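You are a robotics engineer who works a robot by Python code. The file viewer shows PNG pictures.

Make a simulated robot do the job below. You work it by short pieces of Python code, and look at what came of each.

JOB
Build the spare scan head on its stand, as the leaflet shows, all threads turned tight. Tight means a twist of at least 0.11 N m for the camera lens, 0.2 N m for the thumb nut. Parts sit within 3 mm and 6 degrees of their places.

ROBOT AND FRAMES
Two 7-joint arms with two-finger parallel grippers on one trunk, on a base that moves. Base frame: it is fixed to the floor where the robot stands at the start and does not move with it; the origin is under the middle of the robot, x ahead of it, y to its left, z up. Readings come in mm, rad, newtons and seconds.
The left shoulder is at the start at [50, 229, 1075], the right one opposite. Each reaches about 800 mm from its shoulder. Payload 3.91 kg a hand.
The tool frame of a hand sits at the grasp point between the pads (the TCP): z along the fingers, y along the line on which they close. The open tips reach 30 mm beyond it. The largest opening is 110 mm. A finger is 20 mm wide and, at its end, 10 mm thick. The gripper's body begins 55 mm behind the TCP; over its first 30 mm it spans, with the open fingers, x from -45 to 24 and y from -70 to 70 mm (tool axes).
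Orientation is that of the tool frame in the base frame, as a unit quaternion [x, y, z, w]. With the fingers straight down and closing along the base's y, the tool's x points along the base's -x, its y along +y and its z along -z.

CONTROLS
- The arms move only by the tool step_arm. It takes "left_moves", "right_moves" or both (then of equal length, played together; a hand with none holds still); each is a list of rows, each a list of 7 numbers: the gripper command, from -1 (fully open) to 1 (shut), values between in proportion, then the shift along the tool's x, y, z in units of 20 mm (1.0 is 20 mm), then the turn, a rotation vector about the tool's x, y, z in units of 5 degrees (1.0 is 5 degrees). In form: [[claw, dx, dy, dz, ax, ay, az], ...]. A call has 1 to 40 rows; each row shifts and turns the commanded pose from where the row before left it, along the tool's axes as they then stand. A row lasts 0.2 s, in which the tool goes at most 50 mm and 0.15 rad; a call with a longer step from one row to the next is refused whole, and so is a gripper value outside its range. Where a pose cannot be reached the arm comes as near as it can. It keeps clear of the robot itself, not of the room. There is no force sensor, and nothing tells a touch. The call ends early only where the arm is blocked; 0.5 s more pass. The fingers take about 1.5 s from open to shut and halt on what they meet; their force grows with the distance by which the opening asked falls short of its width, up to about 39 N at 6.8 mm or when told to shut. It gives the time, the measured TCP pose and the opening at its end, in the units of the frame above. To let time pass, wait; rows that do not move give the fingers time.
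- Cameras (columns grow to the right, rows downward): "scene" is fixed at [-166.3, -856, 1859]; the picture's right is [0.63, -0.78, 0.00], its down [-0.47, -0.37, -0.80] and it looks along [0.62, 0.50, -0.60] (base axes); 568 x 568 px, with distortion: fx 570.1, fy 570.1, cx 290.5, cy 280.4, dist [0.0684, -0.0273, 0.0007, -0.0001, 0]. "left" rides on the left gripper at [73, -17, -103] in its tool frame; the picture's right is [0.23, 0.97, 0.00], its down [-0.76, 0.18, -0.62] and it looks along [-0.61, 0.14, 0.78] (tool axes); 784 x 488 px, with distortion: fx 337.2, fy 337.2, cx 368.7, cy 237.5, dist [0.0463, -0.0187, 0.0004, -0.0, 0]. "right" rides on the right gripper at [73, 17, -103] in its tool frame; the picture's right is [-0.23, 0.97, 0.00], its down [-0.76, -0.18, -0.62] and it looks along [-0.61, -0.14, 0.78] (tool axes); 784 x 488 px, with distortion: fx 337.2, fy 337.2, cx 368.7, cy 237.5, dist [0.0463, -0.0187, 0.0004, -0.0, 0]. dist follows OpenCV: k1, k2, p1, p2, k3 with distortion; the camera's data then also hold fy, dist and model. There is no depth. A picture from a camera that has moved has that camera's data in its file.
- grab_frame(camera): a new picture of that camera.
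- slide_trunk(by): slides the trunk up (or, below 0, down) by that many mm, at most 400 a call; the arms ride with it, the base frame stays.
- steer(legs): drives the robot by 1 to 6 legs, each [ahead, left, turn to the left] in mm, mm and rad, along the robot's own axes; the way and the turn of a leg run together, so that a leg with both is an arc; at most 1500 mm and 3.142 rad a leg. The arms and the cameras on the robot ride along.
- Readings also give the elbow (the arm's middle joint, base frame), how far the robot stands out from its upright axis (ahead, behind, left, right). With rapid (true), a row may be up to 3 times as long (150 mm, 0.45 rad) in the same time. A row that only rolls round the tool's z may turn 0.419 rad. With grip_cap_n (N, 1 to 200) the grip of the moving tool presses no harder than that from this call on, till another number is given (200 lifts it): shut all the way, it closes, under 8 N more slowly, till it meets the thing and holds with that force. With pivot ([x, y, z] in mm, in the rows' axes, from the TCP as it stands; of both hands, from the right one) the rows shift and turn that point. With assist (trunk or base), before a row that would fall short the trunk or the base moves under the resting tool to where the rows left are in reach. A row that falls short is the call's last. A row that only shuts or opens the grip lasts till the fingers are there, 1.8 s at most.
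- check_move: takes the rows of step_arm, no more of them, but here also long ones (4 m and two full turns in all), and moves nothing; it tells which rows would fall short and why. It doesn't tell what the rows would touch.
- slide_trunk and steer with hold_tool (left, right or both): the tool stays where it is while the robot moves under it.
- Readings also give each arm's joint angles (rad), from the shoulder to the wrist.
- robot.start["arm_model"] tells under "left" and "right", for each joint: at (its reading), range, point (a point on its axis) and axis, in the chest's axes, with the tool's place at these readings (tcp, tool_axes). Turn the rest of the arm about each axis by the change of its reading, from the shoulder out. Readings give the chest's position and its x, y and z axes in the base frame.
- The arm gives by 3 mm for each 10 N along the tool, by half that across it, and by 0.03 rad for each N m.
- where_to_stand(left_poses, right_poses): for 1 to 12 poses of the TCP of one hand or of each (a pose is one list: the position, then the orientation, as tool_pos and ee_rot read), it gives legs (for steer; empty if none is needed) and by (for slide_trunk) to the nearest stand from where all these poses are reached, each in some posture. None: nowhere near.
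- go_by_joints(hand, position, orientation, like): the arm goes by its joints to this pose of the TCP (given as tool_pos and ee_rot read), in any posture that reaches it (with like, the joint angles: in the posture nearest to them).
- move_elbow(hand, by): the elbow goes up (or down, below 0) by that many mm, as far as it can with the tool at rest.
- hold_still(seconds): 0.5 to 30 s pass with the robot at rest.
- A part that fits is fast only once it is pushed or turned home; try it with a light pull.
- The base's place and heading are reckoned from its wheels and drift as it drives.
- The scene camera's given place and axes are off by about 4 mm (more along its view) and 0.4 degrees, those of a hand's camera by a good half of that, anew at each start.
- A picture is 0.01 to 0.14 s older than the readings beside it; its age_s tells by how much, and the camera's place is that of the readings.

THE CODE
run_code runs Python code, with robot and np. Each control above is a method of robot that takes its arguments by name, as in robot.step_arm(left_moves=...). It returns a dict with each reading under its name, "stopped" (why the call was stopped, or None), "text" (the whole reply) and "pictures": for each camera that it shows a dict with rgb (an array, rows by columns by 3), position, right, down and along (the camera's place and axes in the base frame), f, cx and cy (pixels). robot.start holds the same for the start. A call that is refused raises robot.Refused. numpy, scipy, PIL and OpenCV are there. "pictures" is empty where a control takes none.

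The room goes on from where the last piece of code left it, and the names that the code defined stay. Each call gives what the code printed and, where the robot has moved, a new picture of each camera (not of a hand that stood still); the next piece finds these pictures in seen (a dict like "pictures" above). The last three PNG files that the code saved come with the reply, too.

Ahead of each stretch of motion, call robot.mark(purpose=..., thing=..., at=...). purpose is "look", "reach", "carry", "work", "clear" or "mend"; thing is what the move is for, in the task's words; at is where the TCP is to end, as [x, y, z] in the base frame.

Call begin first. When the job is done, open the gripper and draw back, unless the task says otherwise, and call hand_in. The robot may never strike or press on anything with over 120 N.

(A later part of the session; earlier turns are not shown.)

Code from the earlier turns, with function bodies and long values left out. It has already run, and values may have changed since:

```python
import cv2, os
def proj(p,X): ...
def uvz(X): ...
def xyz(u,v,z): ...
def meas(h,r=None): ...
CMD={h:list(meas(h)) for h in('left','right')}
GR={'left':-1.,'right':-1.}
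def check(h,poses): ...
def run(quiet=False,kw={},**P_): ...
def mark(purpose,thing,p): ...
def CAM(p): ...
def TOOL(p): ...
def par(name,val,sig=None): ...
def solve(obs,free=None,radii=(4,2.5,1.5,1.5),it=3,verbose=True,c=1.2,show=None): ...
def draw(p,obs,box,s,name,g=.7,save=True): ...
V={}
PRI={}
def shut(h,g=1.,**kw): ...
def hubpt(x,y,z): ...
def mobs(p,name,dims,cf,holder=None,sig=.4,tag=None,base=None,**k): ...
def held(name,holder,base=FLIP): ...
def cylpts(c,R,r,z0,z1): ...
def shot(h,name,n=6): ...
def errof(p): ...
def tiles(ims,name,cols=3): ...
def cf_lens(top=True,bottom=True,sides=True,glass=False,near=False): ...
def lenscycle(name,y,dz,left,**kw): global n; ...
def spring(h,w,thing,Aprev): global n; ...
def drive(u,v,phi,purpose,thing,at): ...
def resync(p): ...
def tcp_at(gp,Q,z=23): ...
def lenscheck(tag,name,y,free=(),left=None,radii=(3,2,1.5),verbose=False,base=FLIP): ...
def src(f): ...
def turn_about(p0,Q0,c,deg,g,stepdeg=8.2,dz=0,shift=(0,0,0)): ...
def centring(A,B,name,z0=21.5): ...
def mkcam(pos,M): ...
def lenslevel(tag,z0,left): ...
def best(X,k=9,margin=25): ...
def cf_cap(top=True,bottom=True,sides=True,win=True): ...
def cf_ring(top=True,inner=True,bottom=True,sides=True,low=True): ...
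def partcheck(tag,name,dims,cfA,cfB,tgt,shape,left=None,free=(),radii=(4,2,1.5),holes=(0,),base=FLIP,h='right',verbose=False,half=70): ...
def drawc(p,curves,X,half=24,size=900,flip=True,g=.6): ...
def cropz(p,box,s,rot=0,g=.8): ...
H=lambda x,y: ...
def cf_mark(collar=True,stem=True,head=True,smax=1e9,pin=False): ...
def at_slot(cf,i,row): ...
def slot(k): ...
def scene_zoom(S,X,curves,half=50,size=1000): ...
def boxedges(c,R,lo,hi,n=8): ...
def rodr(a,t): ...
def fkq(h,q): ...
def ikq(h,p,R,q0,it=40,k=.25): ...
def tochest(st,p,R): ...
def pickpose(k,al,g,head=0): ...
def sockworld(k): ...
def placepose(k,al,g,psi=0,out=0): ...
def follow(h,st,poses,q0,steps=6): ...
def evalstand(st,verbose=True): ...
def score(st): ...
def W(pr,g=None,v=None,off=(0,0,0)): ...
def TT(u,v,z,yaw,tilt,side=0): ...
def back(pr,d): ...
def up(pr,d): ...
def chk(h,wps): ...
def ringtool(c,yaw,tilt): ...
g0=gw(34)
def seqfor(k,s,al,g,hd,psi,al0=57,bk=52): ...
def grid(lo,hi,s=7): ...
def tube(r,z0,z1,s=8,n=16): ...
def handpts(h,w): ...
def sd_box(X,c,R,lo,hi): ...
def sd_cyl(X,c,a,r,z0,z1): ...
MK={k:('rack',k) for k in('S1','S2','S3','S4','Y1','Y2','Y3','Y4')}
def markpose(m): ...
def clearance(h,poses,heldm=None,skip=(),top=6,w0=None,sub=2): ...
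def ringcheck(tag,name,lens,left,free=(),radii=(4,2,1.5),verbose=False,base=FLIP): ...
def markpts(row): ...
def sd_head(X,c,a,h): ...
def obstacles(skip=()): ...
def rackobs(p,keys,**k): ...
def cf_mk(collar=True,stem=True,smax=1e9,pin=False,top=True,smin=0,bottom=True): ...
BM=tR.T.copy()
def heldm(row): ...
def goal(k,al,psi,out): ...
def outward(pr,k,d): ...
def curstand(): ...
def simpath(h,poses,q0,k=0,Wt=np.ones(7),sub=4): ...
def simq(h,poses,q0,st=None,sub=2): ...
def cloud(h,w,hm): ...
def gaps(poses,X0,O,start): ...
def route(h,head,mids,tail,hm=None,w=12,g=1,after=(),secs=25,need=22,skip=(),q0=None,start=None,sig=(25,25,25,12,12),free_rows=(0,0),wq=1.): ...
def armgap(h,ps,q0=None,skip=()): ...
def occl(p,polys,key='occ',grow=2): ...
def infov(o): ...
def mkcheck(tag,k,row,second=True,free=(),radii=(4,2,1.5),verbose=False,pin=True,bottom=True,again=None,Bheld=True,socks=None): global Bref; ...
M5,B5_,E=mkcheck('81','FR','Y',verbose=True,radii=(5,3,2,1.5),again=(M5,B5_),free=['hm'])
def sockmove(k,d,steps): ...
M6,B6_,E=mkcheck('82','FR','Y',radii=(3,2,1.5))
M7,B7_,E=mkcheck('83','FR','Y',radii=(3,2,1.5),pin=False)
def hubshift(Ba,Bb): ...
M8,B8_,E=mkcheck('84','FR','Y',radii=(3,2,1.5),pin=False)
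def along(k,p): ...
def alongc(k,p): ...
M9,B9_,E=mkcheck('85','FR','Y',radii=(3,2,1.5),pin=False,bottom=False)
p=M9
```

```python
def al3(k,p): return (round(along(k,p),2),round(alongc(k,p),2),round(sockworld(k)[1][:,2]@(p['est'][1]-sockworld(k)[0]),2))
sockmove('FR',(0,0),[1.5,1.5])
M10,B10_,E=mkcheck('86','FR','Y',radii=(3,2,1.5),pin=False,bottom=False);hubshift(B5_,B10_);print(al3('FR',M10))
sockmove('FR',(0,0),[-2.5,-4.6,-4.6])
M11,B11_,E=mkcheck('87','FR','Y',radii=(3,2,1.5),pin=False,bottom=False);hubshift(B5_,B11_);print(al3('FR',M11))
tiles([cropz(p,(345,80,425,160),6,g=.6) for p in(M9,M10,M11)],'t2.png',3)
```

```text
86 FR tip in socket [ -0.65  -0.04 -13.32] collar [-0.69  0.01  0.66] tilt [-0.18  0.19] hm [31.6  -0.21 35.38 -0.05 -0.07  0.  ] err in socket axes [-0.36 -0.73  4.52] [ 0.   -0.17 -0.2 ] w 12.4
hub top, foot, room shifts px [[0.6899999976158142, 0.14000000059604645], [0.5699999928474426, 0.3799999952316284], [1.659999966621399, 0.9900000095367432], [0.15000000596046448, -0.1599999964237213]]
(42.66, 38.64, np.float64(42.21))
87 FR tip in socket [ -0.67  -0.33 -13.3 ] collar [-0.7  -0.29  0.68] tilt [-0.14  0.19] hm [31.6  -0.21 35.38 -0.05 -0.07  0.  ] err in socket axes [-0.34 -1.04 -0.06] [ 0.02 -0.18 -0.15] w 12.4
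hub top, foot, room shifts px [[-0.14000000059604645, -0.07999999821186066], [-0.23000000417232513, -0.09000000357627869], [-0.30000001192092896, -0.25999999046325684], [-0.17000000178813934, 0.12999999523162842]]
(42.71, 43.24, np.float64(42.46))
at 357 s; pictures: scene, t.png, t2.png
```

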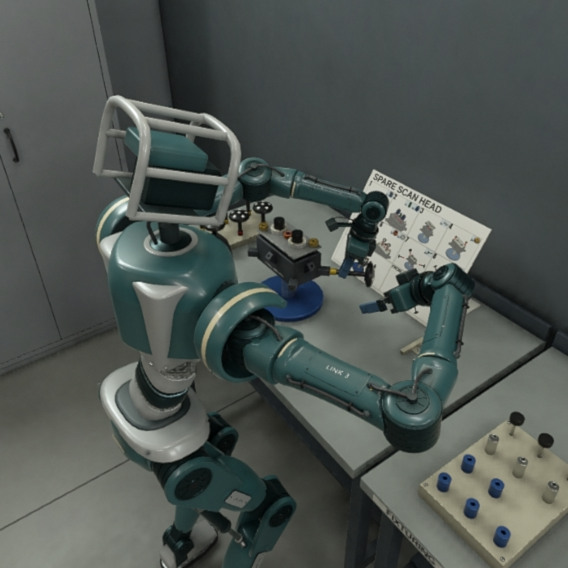

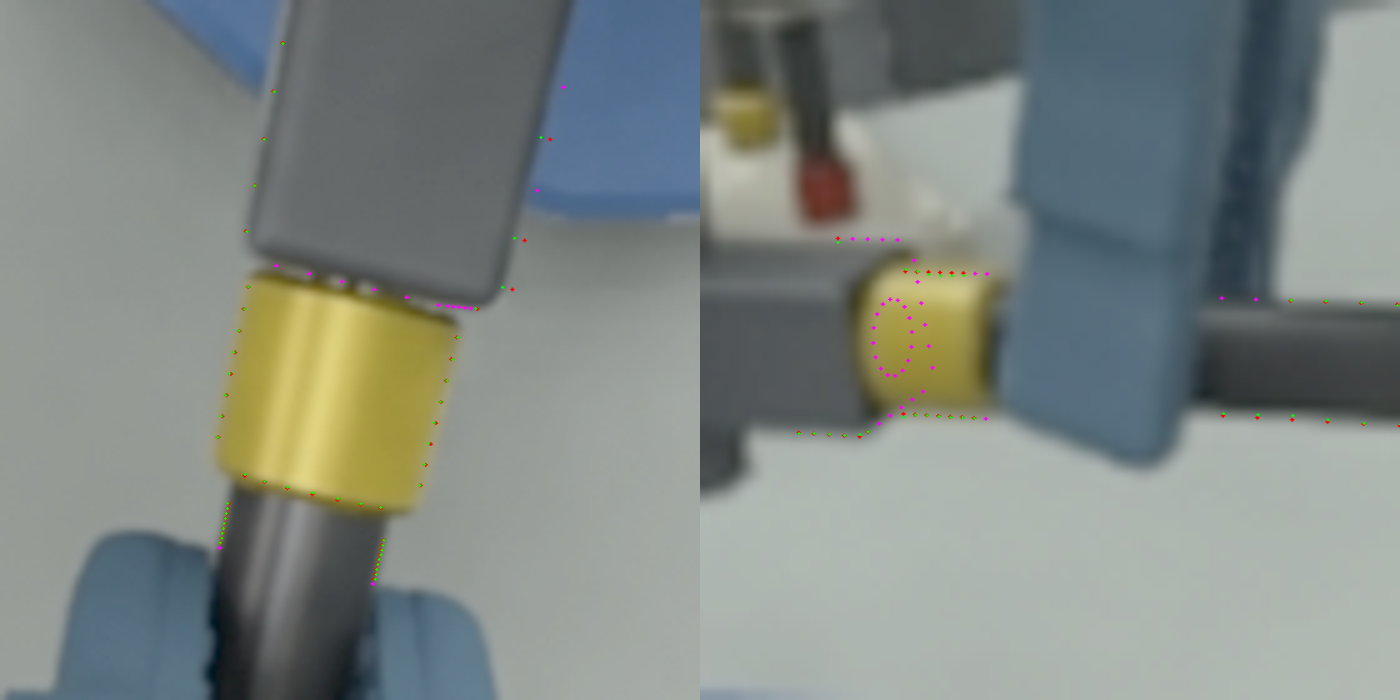

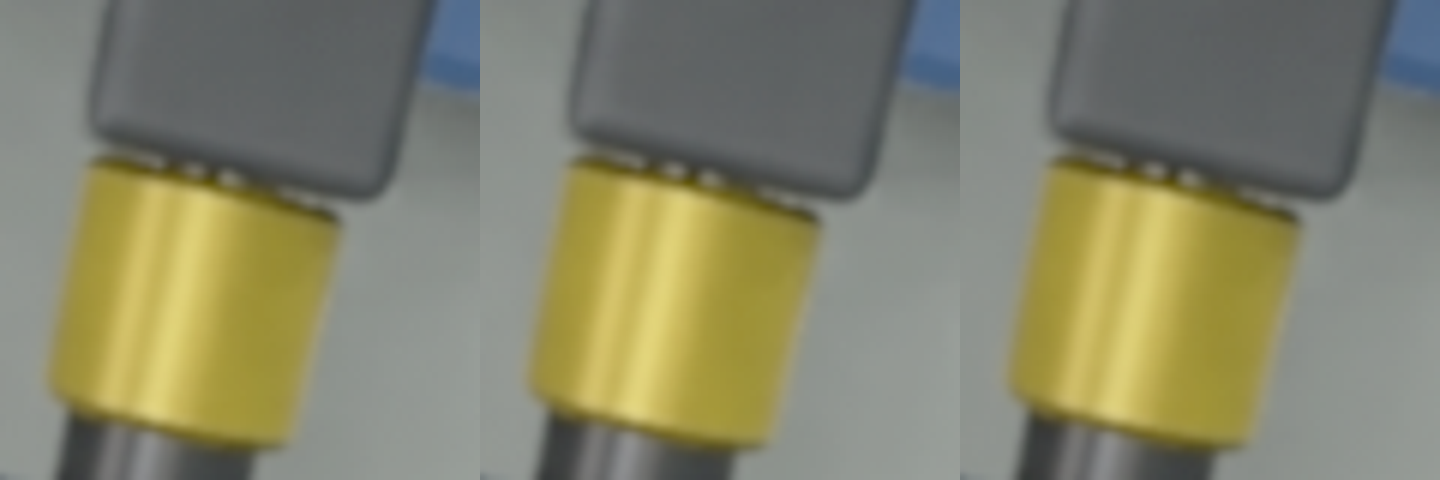

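```python
sockmove('FR',(0,0),[-.9,-.9])
M12,B12_,E=mkcheck('88','FR','Y',radii=(3,2,1.5),pin=False,bottom=False);hubshift(B5_,B12_);print(al3('FR',M12))
tiles([cropz(p,(345,80,425,160),6,g=.6) for p in(M10,M11,M12)],'t2.png',3)
```

```text
88 FR tip in socket [ -0.66  -0.36 -13.3 ] collar [-0.7  -0.32  0.68] tilt [-0.16  0.17] hm [31.6  -0.21 35.38 -0.05 -0.07  0.  ] err in socket axes [-0.36 -1.08 -0.95] [ 0.04 -0.18 -0.18] w 12.4
hub top, foot, room shifts px [[-0.17000000178813934, -0.10000000149011612], [-0.28999999165534973, -0.09000000357627869], [-0.3400000035762787, -0.3100000023841858], [-0.15000000596046448, 0.17000000178813934]]
(42.8, 44.14, np.float64(42.19))
at 358 s; pictures: scene, t.png, t2.png
```

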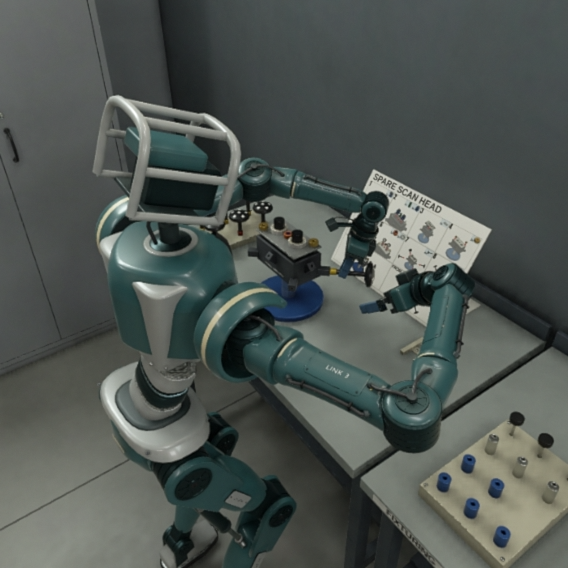

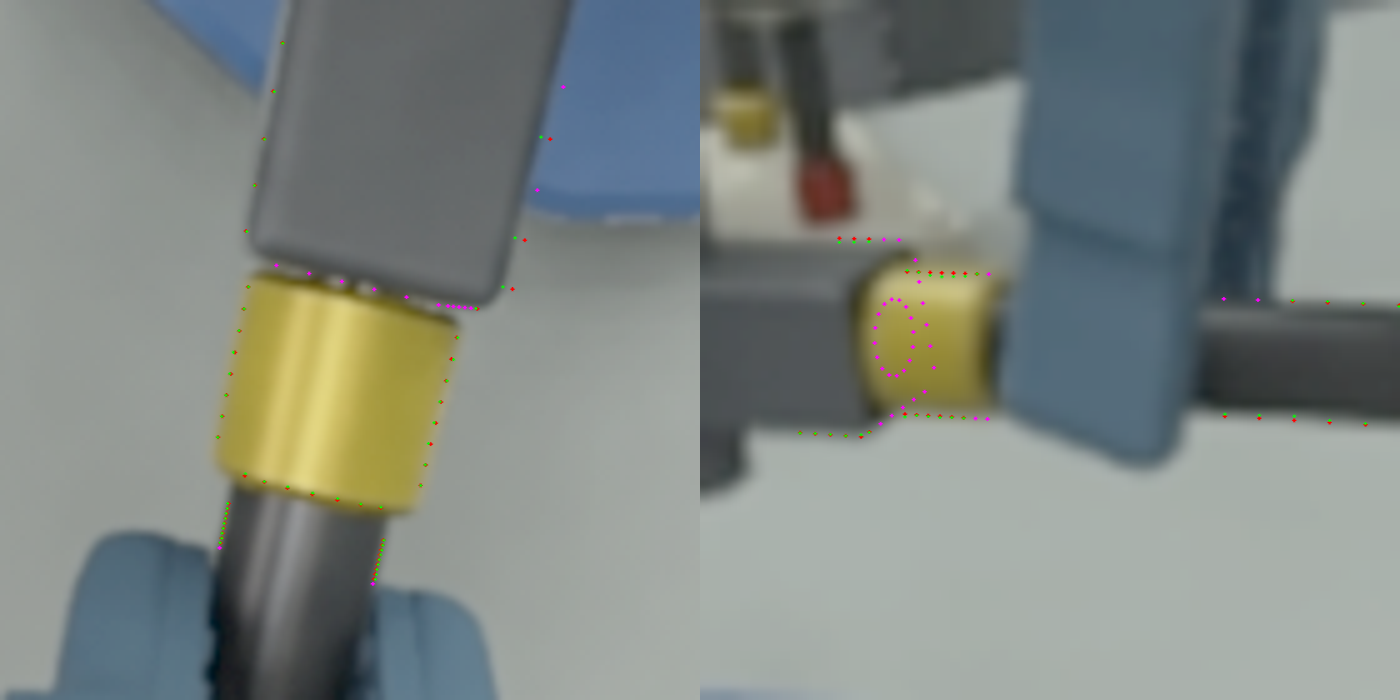

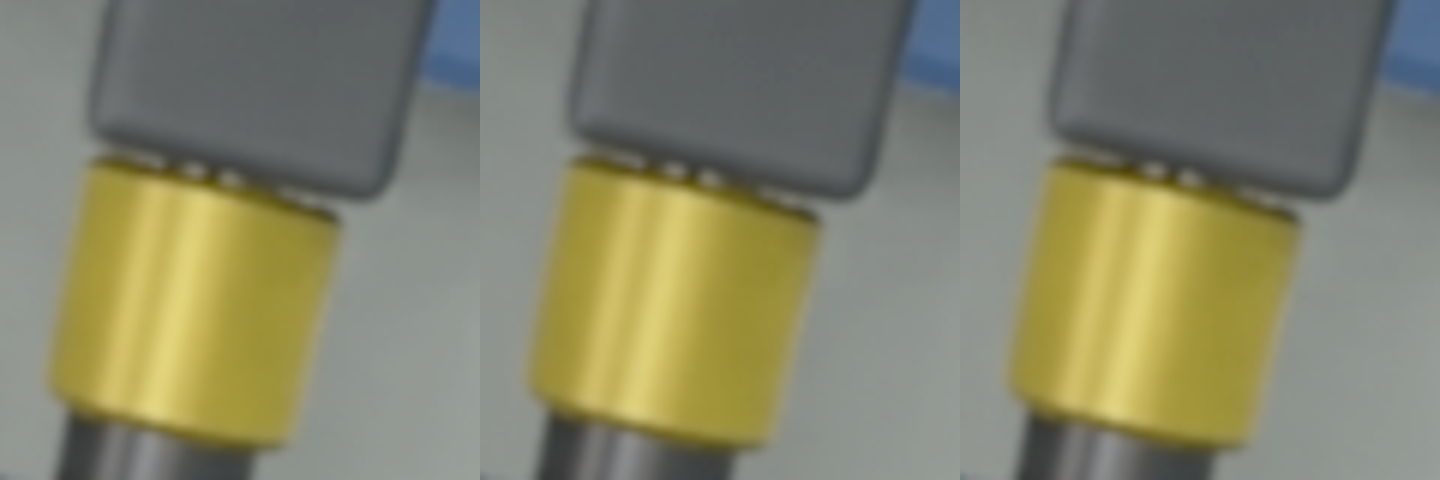

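```python
MK['Y1']=('hub','FR')
def plan_pick(s,al,g,hd,mids,secs=40,look=None,stop=False,bk=58,ret=52):
    p0,Q0=CMD['left'];pk=pickpose(s,al,g,hd)
    head=[(p0-Q0[:,2]*ret,Q0,g0,26)]
    tail=[W(back(pk,bk),g0,34)]+([] if stop else [W(pk,g0,20)])
    after=([W(pk,g0)] if stop else [])+[W(up(pk,d),1) for d in(30,60,90)]
    ps,x=route('left',head,mids,tail,None,w=34,g=g0,after=after,secs=secs,free_rows=(2,1 if stop else 4),need=20,start=(p0,Q0,g0))
    GRo=GR['left'];GR['left']=g0;clearance('left',ps,top=7);GR['left']=GRo;print(armgap('left',ps),check('left',ps));return ps
ps=plan_pick('Y2',58,36,0,[(880,190,1120,-35,5),(790,420,1060,-15,45),(680,580,1000,0,55)],secs=50)
```

```text
tries 263 cost 24.4 [[902.0, 122.0, 1066.0, -53.0, -2.0], [848.0, 384.0, 1079.0, -28.0, 29.0], [650.0, 547.0, 1012.0, 8.0, 44.0]]
rows 24 err 0.3 min margins [0.64 0.25 0.18 0.3  0.87 0.22 2.42] end q [ 2.32  2.19 -2.39  1.77  1.61 -0.56 -0.56] fastest joint 0.25 gaps [10, 14, 30, 35, 33, 29, 27, 22, 19, 33, 63, 93, 99, 86, 67, 54, 45, 35, 22, 19, 20, 9, 3, 4]
left 24 rows; nearest: body-S1head 3@22, finger-Y1stem 10@0, finger-Y2stem 11@22, body-Y2head 16@23, finger-S1head 18@19, finger-Y2head 19@19, finger-hub 19@8
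(60, 'lens', 0) every row is in reach
at 358 s; pictures: scene
```

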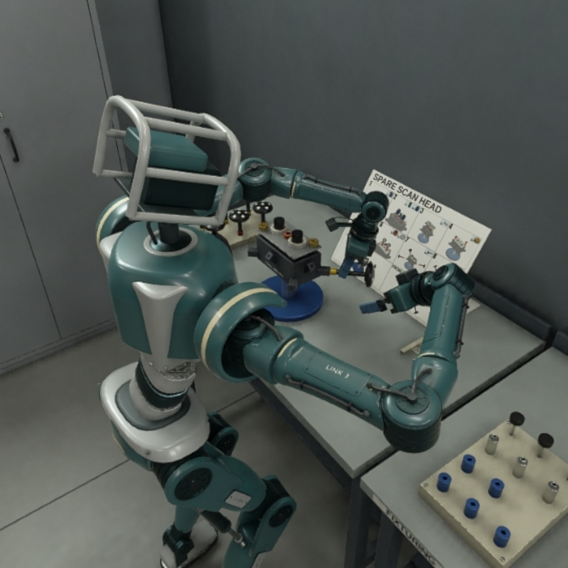

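```python
ps=plan_pick('Y2',58,40,-13,[(902,122,1066,-53,-2),(848,384,1079,-28,29),(655,585,1015,-5,46)],secs=45)
```

```text
tries 260 cost 24.7 [[888.0, 156.0, 1066.0, -55.0, -0.0], [854.0, 361.0, 1101.0, -30.0, 27.0], [652.0, 592.0, 1001.0, -1.0, 55.0]]
rows 24 err 0.4 min margins [0.56 0.25 0.17 0.43 0.87 0.22 2.  ] end q [ 2.41  2.15 -2.39  1.6   1.94 -0.78 -1.  ] fastest joint 0.25 gaps [10, 14, 30, 27, 23, 22, 20, 19, 20, 37, 68, 98, 99, 94, 74, 47, 30, 28, 29, 19, 19, 14, 11, 11]
left 24 rows; nearest: finger-Y1stem 10@0, finger-Y2stem 11@23, finger-hub 17@8, body-Y2head 17@23, finger-Y2head 18@19, finger-sockF 20@5, body-S1head 21@23
(60, 'lens', 0) every row is in reach
at 358 s; pictures: scene
```

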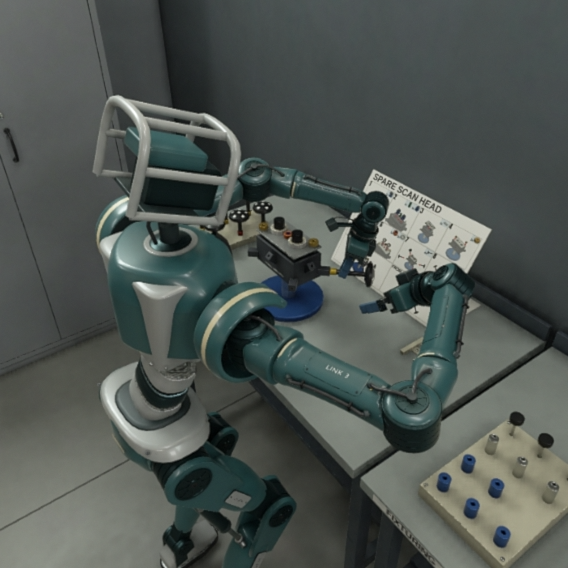

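```python
def go_pick(ps,s,g,thing,tag,others):
    p0,Q0=CMD['left'];mark('clear',thing,p0-Q0[:,2]*50);run(left=[(p0,Q0,g0)],quiet=True)
    mark('reach',thing,ps[-1][0]);r=run(left=ps+[ps[-1]]*2)
    return pickcheck(s,g,tag,others)
def pickcheck(s,g,tag,others,closed=False):
    A=shot('left','M'+tag);PRI['d_M'+tag]=(np.zeros(6),np.array([1.2,1.2,1.2,.12,.12,.12]))
    C=CAM(A)['position'];E=[]
    for q in [s]+list(others):
        c=slot(q);N=[]
        for m in MK:
            if MK[m] and MK[m][0]=='rack' and m!=q and np.linalg.norm(slot(m)-C)<np.linalg.norm(c-C):
                h=V['L'+m[0]][0];N+=[cylpts(slot(m),np.eye(3),8.8,0,16),cylpts(slot(m),np.eye(3),6.8,16,h),cylpts(slot(m),np.eye(3),33,h-2,h+14)]
        E+=[mobs(A,'rack',['pitch','md','L'+q[0]],at_slot(cf_mk(smax=(g-11 if closed and q==s else 1e9)),int(q[1]),q[0]),tag=q,occ=occl(A,N,key=None,grow=1))]
    solve(E,free=['d_M'+tag],radii=(6,4,2,1.5))
    tp,tR=TOOL(A);print('grip point in tool',tR.T@(slot(s)+[0,0,g]-tp),'axis',tR.T@[0,0,1],'err',*errof(A))
    draw(A,E,(0,0,600,340),2.4,'t.png');return A,E
M13,E=go_pick(ps,'Y2',40,'long marker arm','89',['S2','S3','S4','Y3'])
```

```text
left t 363.6 uvz [732.07 596.44 915.  ] err [-0.63 -1.15 -0.03] rot err deg [-0.29 -0.1   0.06] w 33.6 q [2.389, 2.145, -2.384, 1.607, 1.951, -0.766, -0.998] elbow [ 306.4   500.85 1039.6 ] chest z 1167.0
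d_M89 [ 0.7   0.94  0.22  0.04 -0.03 -0.08] +- [0.08 0.05 0.07 0.04 0.04 0.02]
M89/Y2 n41 0.54; M89/S2 n43 0.26; M89/S3 n39 0.33; M89/S4 n23 0.30; M89/Y3 n20 0.59
grip point in tool [ 0.76 -0.18 23.58] axis [-0.85  0.   -0.53] err [ 0.75 -0.09  0.41] [ 0.25 -0.07  0.12]
at 364 s; pictures: scene, left, t.png
```

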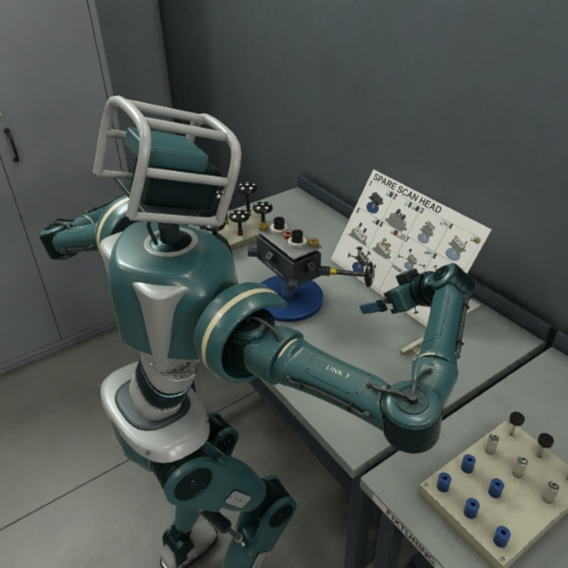

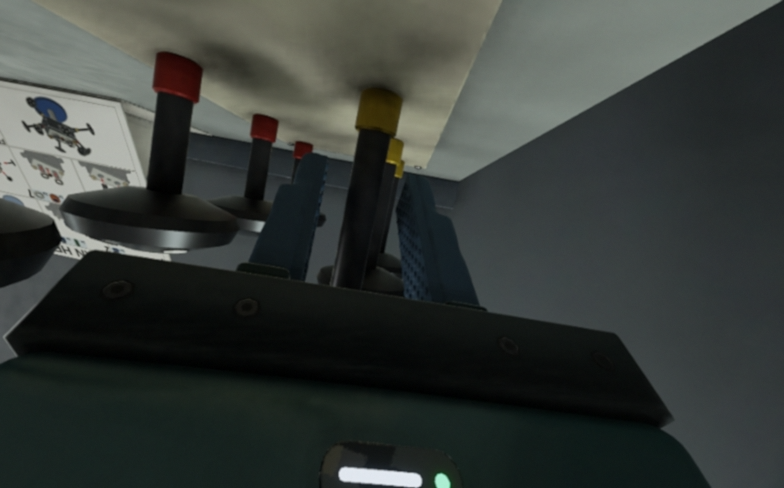

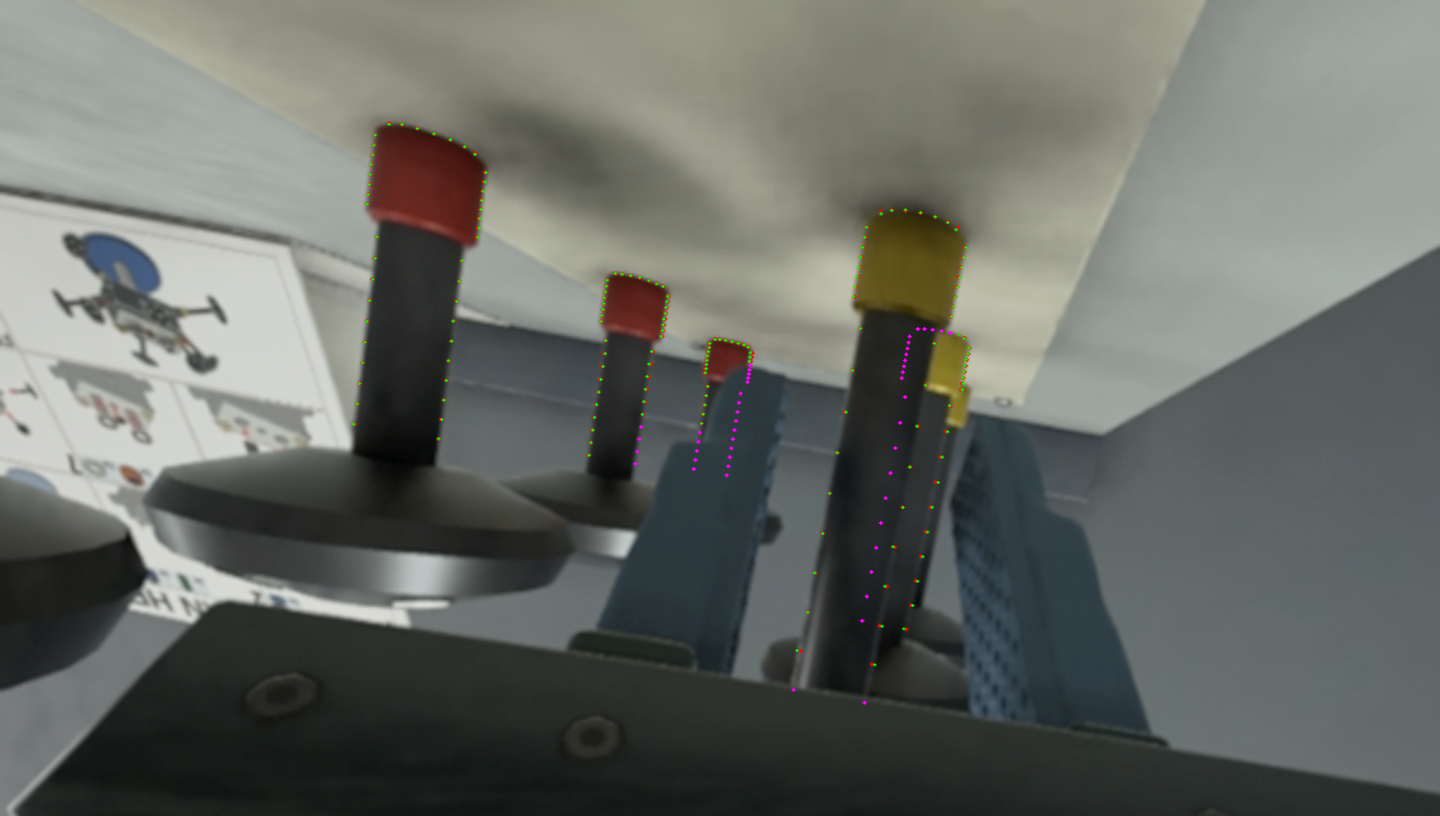

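```python
def grip_marker(s,g,tag,others):
    global BM
    shut('left');A,E=pickcheck(s,g,tag,others,closed=True);tp,tR=TOOL(A);BM=tR.T.copy()
    par('hm',np.r_[tR.T@(slot(s)-tp),0,0,0],[.5,.25,.5,.3,.3,1e-5]);MK[s]=None;print('in hand',V['hm'][:3]);return A
def plan_carry(s,k,al,psi,mids,secs=45,upd_=55,outw=8):
    p0,Q0=CMD['left'];pre=goal(k,al,psi,19);S=sockworld(k)[1]
    head=[(p0+[0,0,24],Q0,1,14)]
    o=outward(pre,k,outw);tail=[W((o[0]-o[1][:,2]*upd_*.5+[0,0,upd_*.5],o[1]),1),W(outward(pre,k,outw-2),1,28),W(pre,1,12)]
    ps,x=route('left',head,mids,tail,heldm(s[0]),after=[W(goal(k,al,psi,-4),1),W(back(goal(k,al,psi,0),52),1)],secs=secs,free_rows=(3,3),need=22)
    clearance('left',ps,heldm(s[0]),top=9);print(armgap('left',ps),check('left',ps));return ps
M14=grip_marker('Y2',40,'90',['S2','S3','S4'])
ps=plan_carry('Y2','NR',58,0,[(750,570,1030,-15,52),(745,350,1100,-55,15),(690,140,1100,-110,-20)],secs=50)
```

```text
width 12.6 t 364.4
d_M90 [ 0.55  1.22  0.55 -0.   -0.07 -0.03] +- [0.09 0.05 0.07 0.04 0.04 0.02]
M90/Y2 n41 0.36; M90/S2 n43 0.27; M90/S3 n43 0.29; M90/S4 n38 0.43
grip point in tool [ 0.51 -0.18 23.68] axis [-0.85  0.   -0.53] err [ 0.55 -0.04  0.27] [ 0.21 -0.03  0.12]
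in hand [34.42 -0.32 44.89]
tries 248 cost 25.4 [[732.0, 562.0, 1014.0, -31.0, 47.0], [727.0, 509.0, 1104.0, -45.0, 35.0], [698.0, 207.0, 1129.0, -90.0, 0.0]]
rows 25 err 0.4 min margins [0.58 0.21 0.19 0.3  0.78 0.39 2.01] end q [ 2.13 -0.18 -1.94  2.03  1.73 -1.47 -0.33] fastest joint 0.17 gaps [-10, -4, 15, 27, 23, 28, 54, 77, 96, 99, 79, 58, 53, 41, 42, 42, 41, 38, 36, 36, 35, 38, 18, 9, 5]
left 25 rows; nearest: pin-rack -10@0, pin-sockNR 5@24, pin-table 11@0, body-S1head 22@0, stem-S2head 22@4, pin-S2head 23@4, head-Y3head 25@0, finger-S2head 28@3, pin-hub 30@24
(90, 'S1head', 0) every row is in reach
at 364 s; pictures: scene, left, t.png
```

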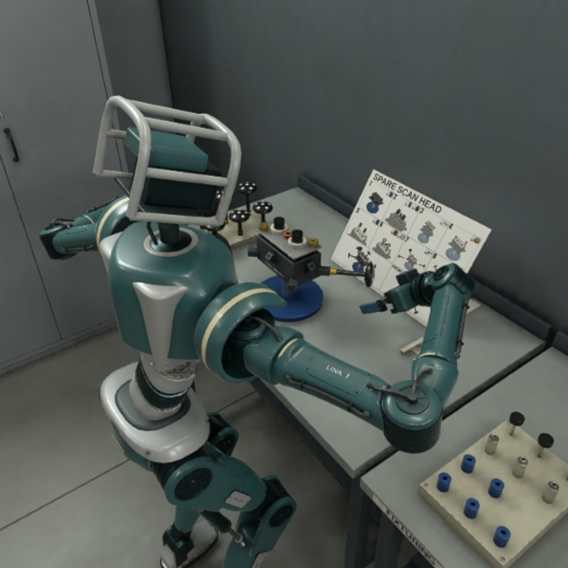

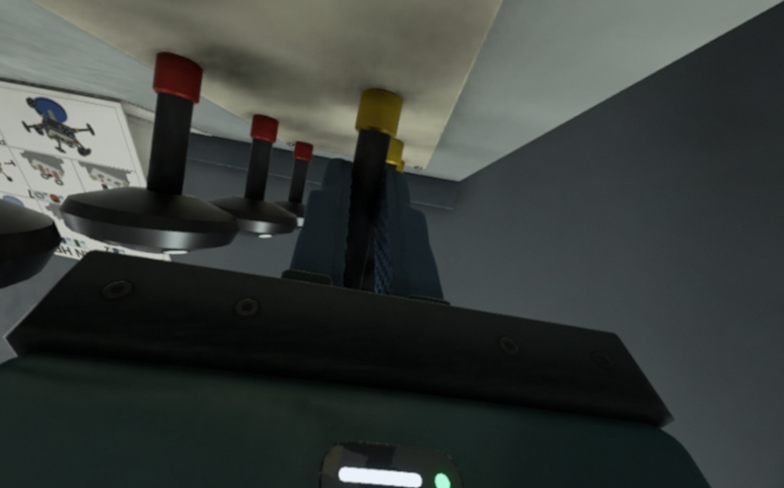

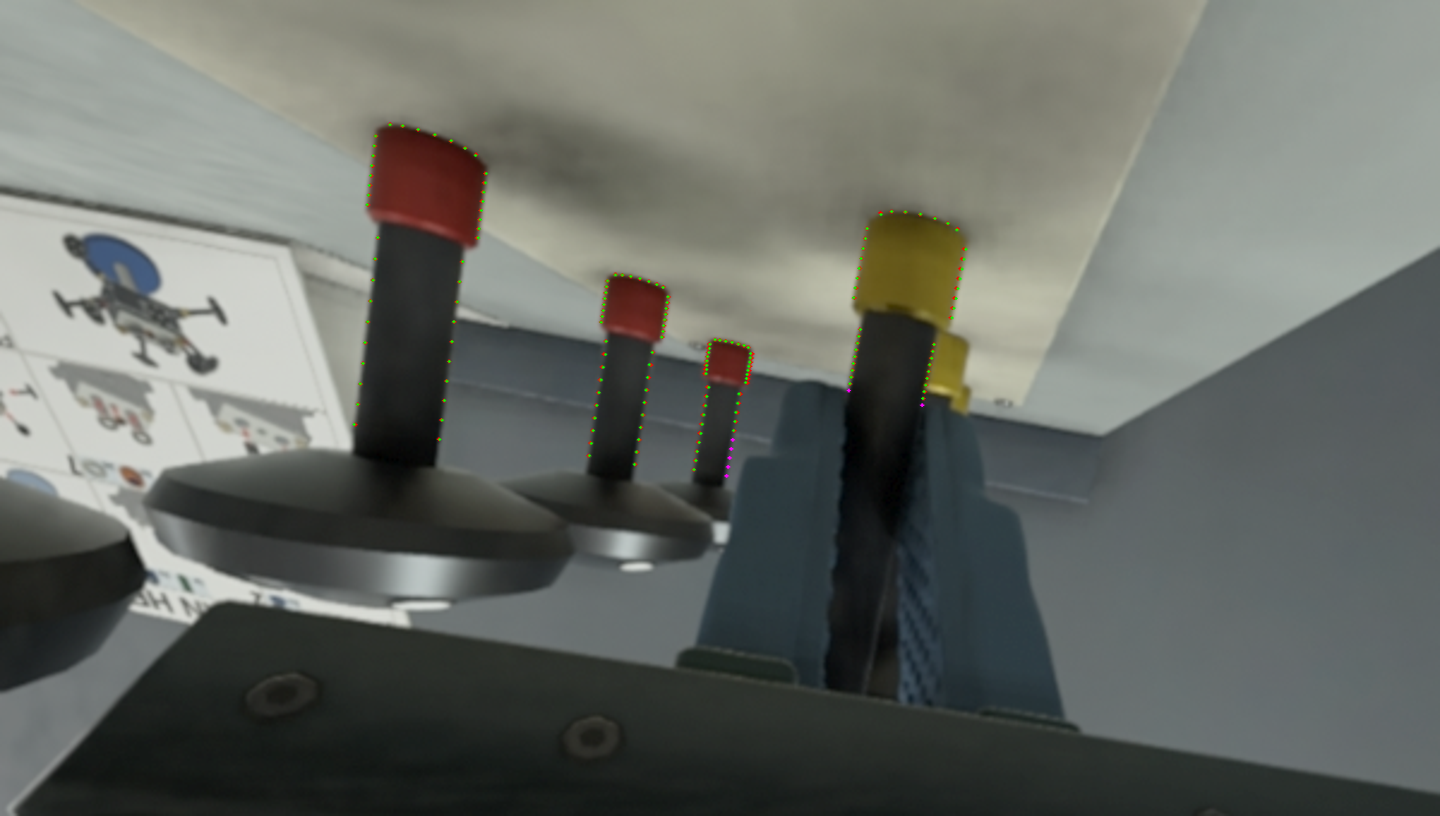

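```python
def plan_carry(s,k,al,psi,mids,secs=45,upd_=55,outw=8):
    p0,Q0=CMD['left'];pre=goal(k,al,psi,19);S=sockworld(k)[1]
    head=[(p0+[0,0,38],Q0,1,16)]
    o=outward(pre,k,outw);tail=[W((o[0]-o[1][:,2]*upd_*.5+[0,0,upd_*.5],o[1]),1),W(outward(pre,k,outw-2),1,28),W(pre,1,12)]
    ps,x=route('left',head,mids,tail,heldm(s[0]),after=[W(goal(k,al,psi,-4),1),W(back(goal(k,al,psi,0),52),1)],secs=secs,free_rows=(3,3),need=22)
    clearance('left',ps,heldm(s[0]),top=9);print(armgap('left',ps),check('left',ps),[uvz(q[0]-p0).round(1).tolist() for q in ps[:4]]);return ps
ps=plan_carry('Y2','NR',58,0,[(732,562,1014,-31,47),(727,509,1104,-45,35),(698,207,1129,-90,0)],secs=20)
```

```text
tries 106 cost 25.6 [[732.0, 591.0, 987.0, -26.0, 45.0], [727.0, 509.0, 1058.0, -46.0, 35.0], [698.0, 200.0, 1141.0, -93.0, -1.0]]
rows 25 err 0.4 min margins [0.58 0.2  0.2  0.32 0.75 0.4  2.01] end q [ 2.15 -0.19 -1.95  2.03  1.74 -1.45 -0.34] fastest joint 0.18 gaps [-10, -2, 16, 33, 39, 28, 24, 35, 52, 74, 81, 52, 46, 43, 43, 43, 43, 40, 36, 35, 34, 37, 19, 9, 5]
left 25 rows; nearest: pin-rack -10@0, pin-sockNR 5@24, pin-table 12@0, body-S1head 22@0, pin-S2head 24@6, head-Y3head 25@0, stem-S2head 27@5, pin-hub 30@24, head-S2head 37@0
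(91, 'S1head', 0) every row is in reach [[0.0, 0.0, 4.9], [0.0, 0.0, 19.0], [0.2, -1.0, 41.7], [0.9, -3.8, 56.9]]
at 364 s; pictures: scene
```

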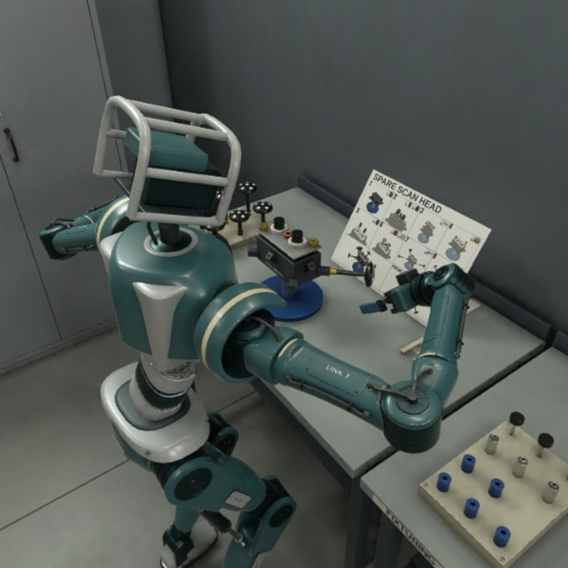

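```python
mark('carry','long marker arm',W(goal('NR',58,0,0))[0])
run(left=ps+[ps[-1]]*2)
M15,B15_,E=mkcheck('91','NR','Y',verbose=True,radii=(6,4,2,1.5),free=['hm']);print(al3('NR',M15),V['sd'])
```

```text
left t 369.9 uvz [679.34   8.5  989.6 ] err [ 0.23  0.17 -0.92] rot err deg [ 0.24 -0.09  0.08] w 12.6 q [2.149, -0.187, -1.946, 2.025, 1.742, -1.452, -0.342] elbow [ 676.13  173.2  1324.8 ] chest z 1166.6
d_B91 [ 1.81 -0.16 -1.28  0.05  0.17  0.13] +- [0.4  0.61 0.44 0.07 0.08 0.06]
d_M91 [ 0.61 -0.91 -0.73 -0.07  0.02 -0.08] +- [0.23 0.19 0.36 0.14 0.14 0.18]
hm [34.49 -0.33 44.32 -0.46 -0.01  0.  ] +- [0.1  0.04 0.32 0.18 0.18 0.  ]
M91/sock n17 0.58; M91/sring n15 0.22; M91/held n59 0.33; B91/plate n12 0.20; B91/sock n97 0.71; B91/sring n23 0.18; B91/held n43 0.48
91 NR tip in socket [ 0.66 -0.11  4.93] collar [ 0.6  -0.08 18.91] tilt [-0.23  0.14] hm [34.49 -0.33 44.32 -0.46 -0.01  0.  ] err in socket axes [ 0.64 -0.48 -0.37] [-0.02  0.15  0.01] w 12.6
(71.24, 71.53, np.float64(70.9)) [20.09  4.69  5.2   2.97]
at 370 s; pictures: scene, left, t.png
```

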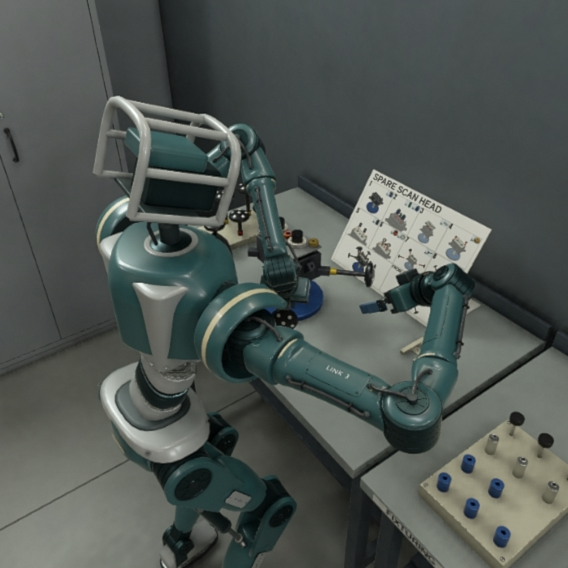

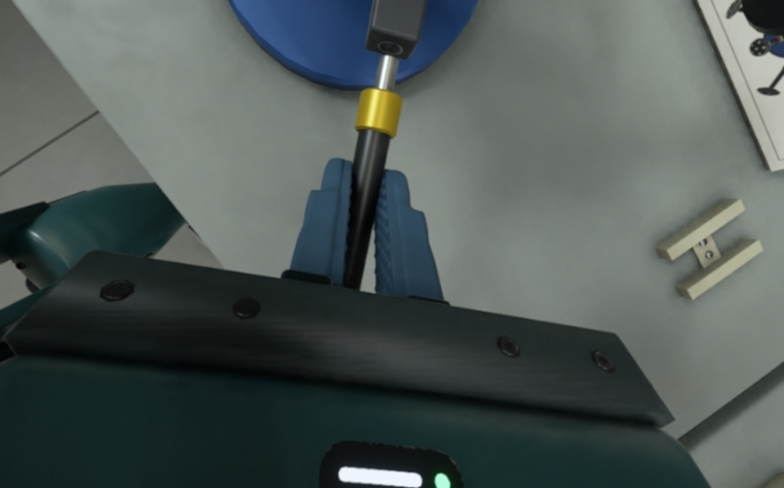

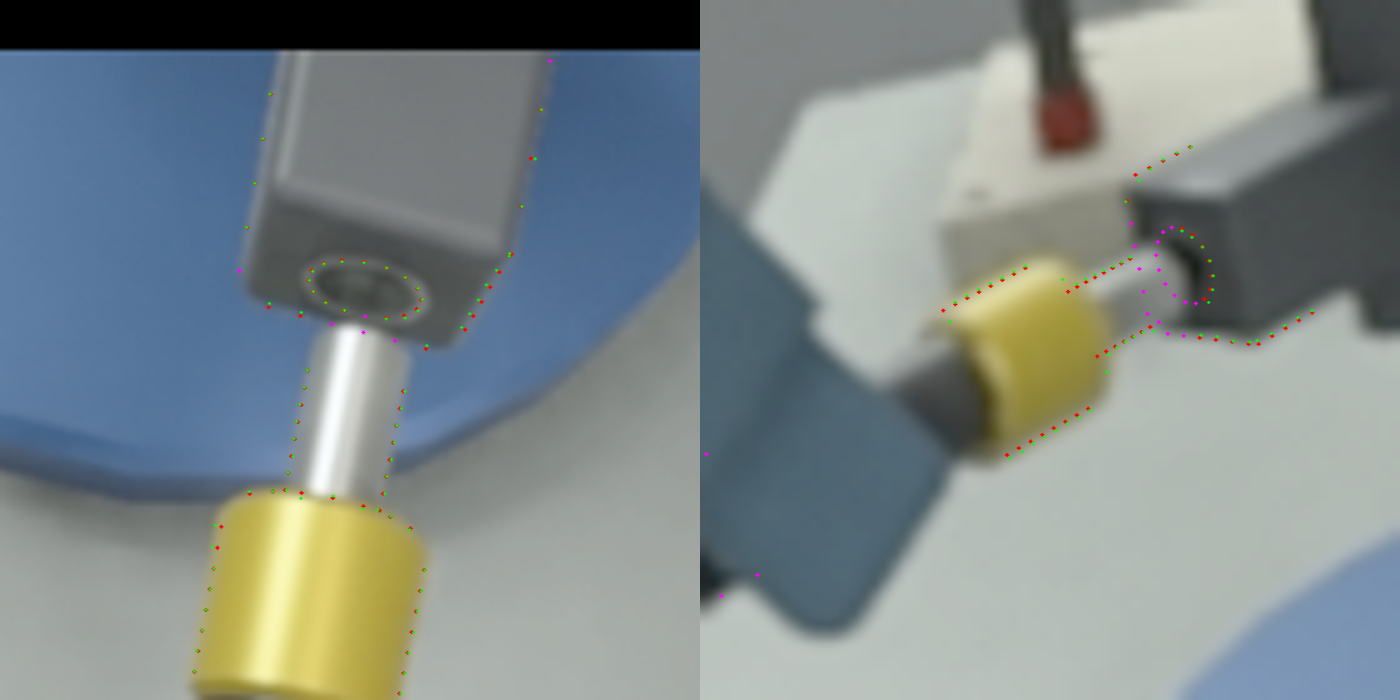

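```python
def nowalong(k):
    a=sockworld(k)[1][:,2];return float(a@uvz(meas('left')[0])),float(a@uvz(CMD['left'][0]))
def insert(k,row,A,tag,thing,bias=(0,0),second=True,press=3.2,pull=1.6,Bheld=True):
    c,R=held('hm',A,BM);sc,S=sockworld(k);tip=S.T@(c-R[:,2]*V['md'][7]-sc);col=(S.T@(c-sc))[2]
    m0,c0=nowalong(k);d=-tip[:2]+np.array(bias);e=tip[2]+3.4
    mark('carry',thing,CMD['left'][0]-xyz(*S[:,2])*col)
    sockmove(k,d,[e*.2,e*.45,e*.72,e]);m1,c1=nowalong(k);lag1=(m1-m0)-(c1-c0);print('entry: travel %.2f, short by %.2f'%(m0-m1,lag1))
    if lag1>1.7: return mkcheck(tag+'a',k,row,second=second,radii=(3,2,1.5),pin=False,Bheld=Bheld)
    rest=col-.68-e+press
    mark('work',thing,CMD['left'][0]-xyz(*S[:,2])*(rest-press))
    sockmove(k,(0,0),[2,5.2,8,rest-press+.5,rest-1,rest]);m2,c2=nowalong(k);print('home: travel %.2f (expected %.2f), pressing by %.2f'%(m0-m2,col-.68,(m2-m0)-(c2-c0)))
    P=shot('left','M'+tag+'p');lag2=(m2-m0)-(c2-c0)
    if abs(m0-m2-(col-.68))>1.3: return mkcheck(tag+'a',k,row,second=second,radii=(3,2,1.5),pin=False,bottom=False,Bheld=Bheld)
    sockmove(k,(0,0),[-(lag2+pull)*.6,-(lag2+pull),-(lag2+pull)]);m3,c3=nowalong(k);print('pull: came out %.2f, pulling by %.2f'%(m3-m2,-((m3-m0)-(c3-c0))))
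    out=mkcheck(tag+'q',k,row,second=second,radii=(3,2,1.5),pin=False,bottom=False,Bheld=Bheld)
    uv=proj(CAM(out[0]),sc)[0].round().astype(int);box=(uv[0]-45,uv[1]-35,uv[0]+45,uv[1]+55)
    tiles([cropz(p,box,6,g=.6) for p in(P,out[0])],'t2.png',2);return out
M16,B16_,E=insert('NR','Y',M15,'92','long marker arm')
```

```text
entry: travel 7.27, short by 1.06
home: travel 17.74 (expected 18.23), pressing by 3.70
pull: came out -0.00, pulling by 1.60
92q NR tip in socket [  0.1    0.44 -13.17] collar [0.1  0.43 0.81] tilt [-0.03 -0.03] hm [34.49 -0.33 44.32 -0.46 -0.01  0.  ] err in socket axes [ 0.98 -0.25 -2.28] [0.1  0.03 0.21] w 12.6
at 373 s; pictures: scene, left, t.png, t2.png
```

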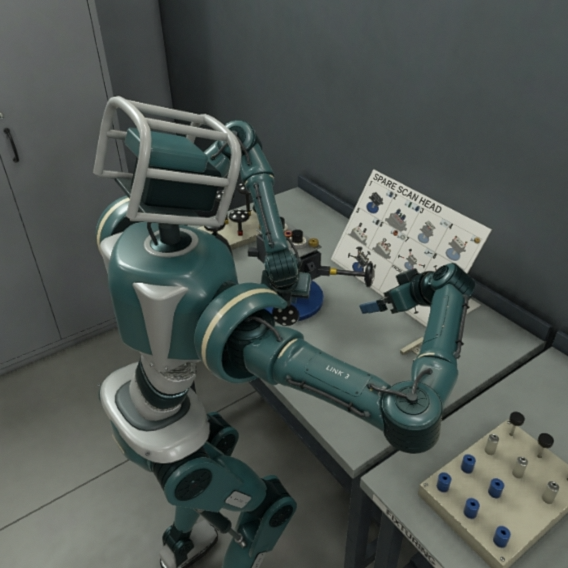

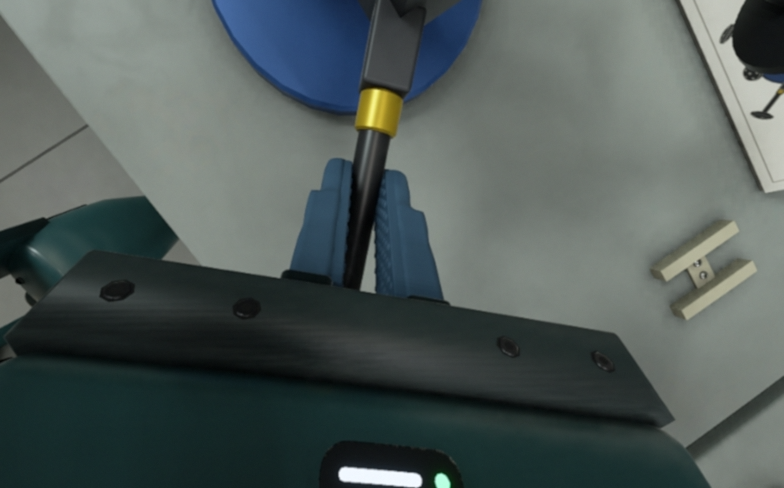

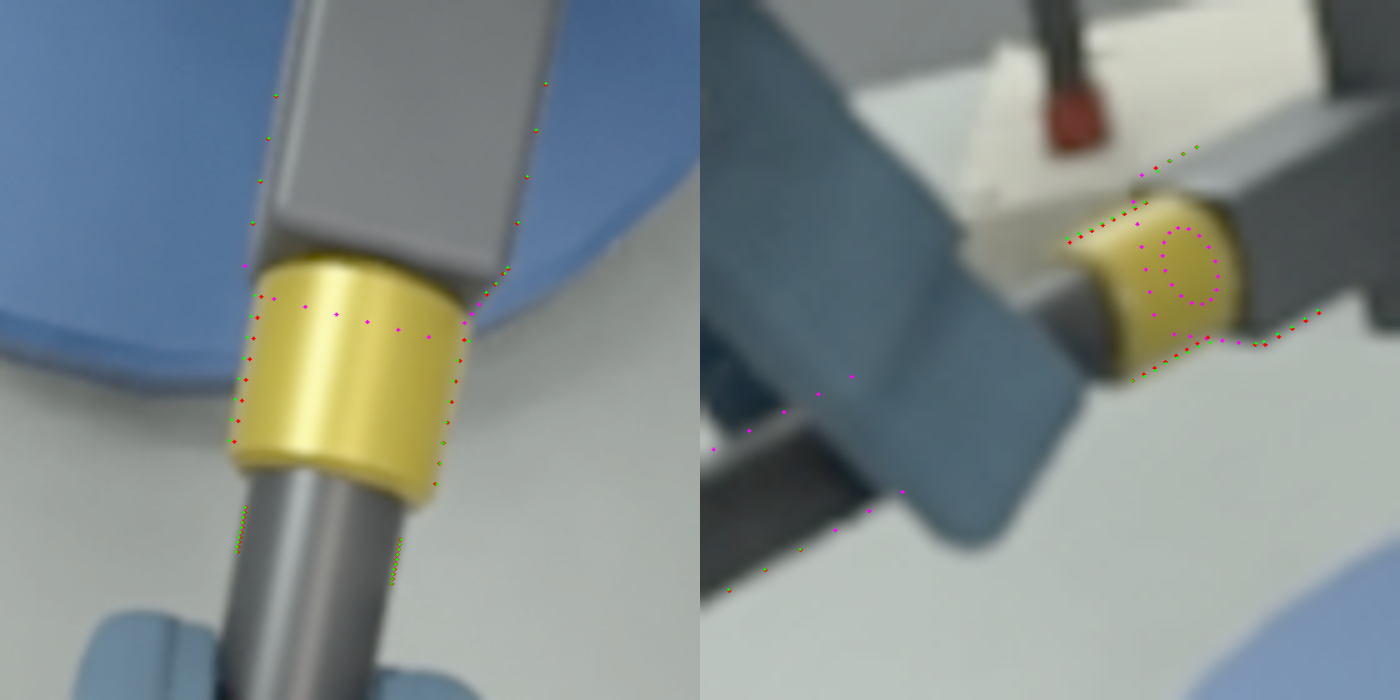

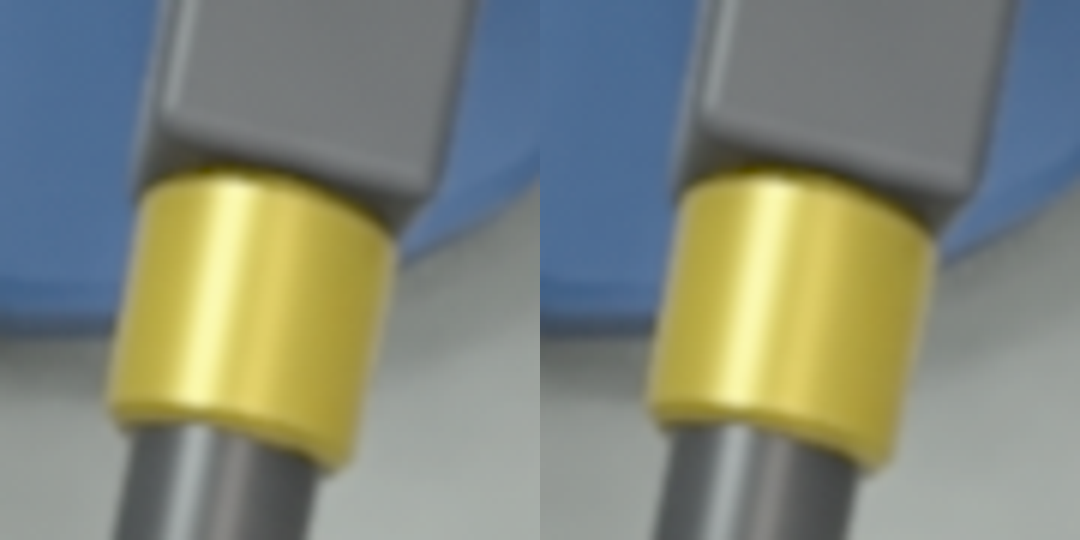

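```python
MK['Y2']=('hub','NR')
ps=plan_pick('Y3',58,40,-13,[(690,150,1100,-100,-10),(740,450,1080,-50,30),(742,595,1003,-13,52)],secs=50)
```

```text
tries 224 cost 40.4 [[668.0, 183.0, 1094.0, -120.0, 9.0], [735.0, 482.0, 1014.0, -72.0, 42.0], [732.0, 596.0, 983.0, -44.0, 48.0]]
rows 27 err 6.1 min margins [0.73 0.25 0.   0.22 0.   0.52 1.51] end q [ 2.1   1.6  -2.57  1.4   2.86 -0.43 -1.49] fastest joint 0.20 gaps [10, 12, 24, 38, 45, 46, 48, 50, 42, 30, 31, 50, 76, 87, 60, 38, 31, 30, 29, 30, 25, 21, 21, 22, 14, 11, 11]
left 27 rows; nearest: finger-Y2stem 10@0, finger-Y3stem 11@25, body-Y3head 17@26, finger-Y2head 19@0, finger-Y3head 20@22, body-S2head 21@26, cam-rack 27@26
(67, 'S1head', 26) every row is in reach
at 373 s; pictures: scene
```

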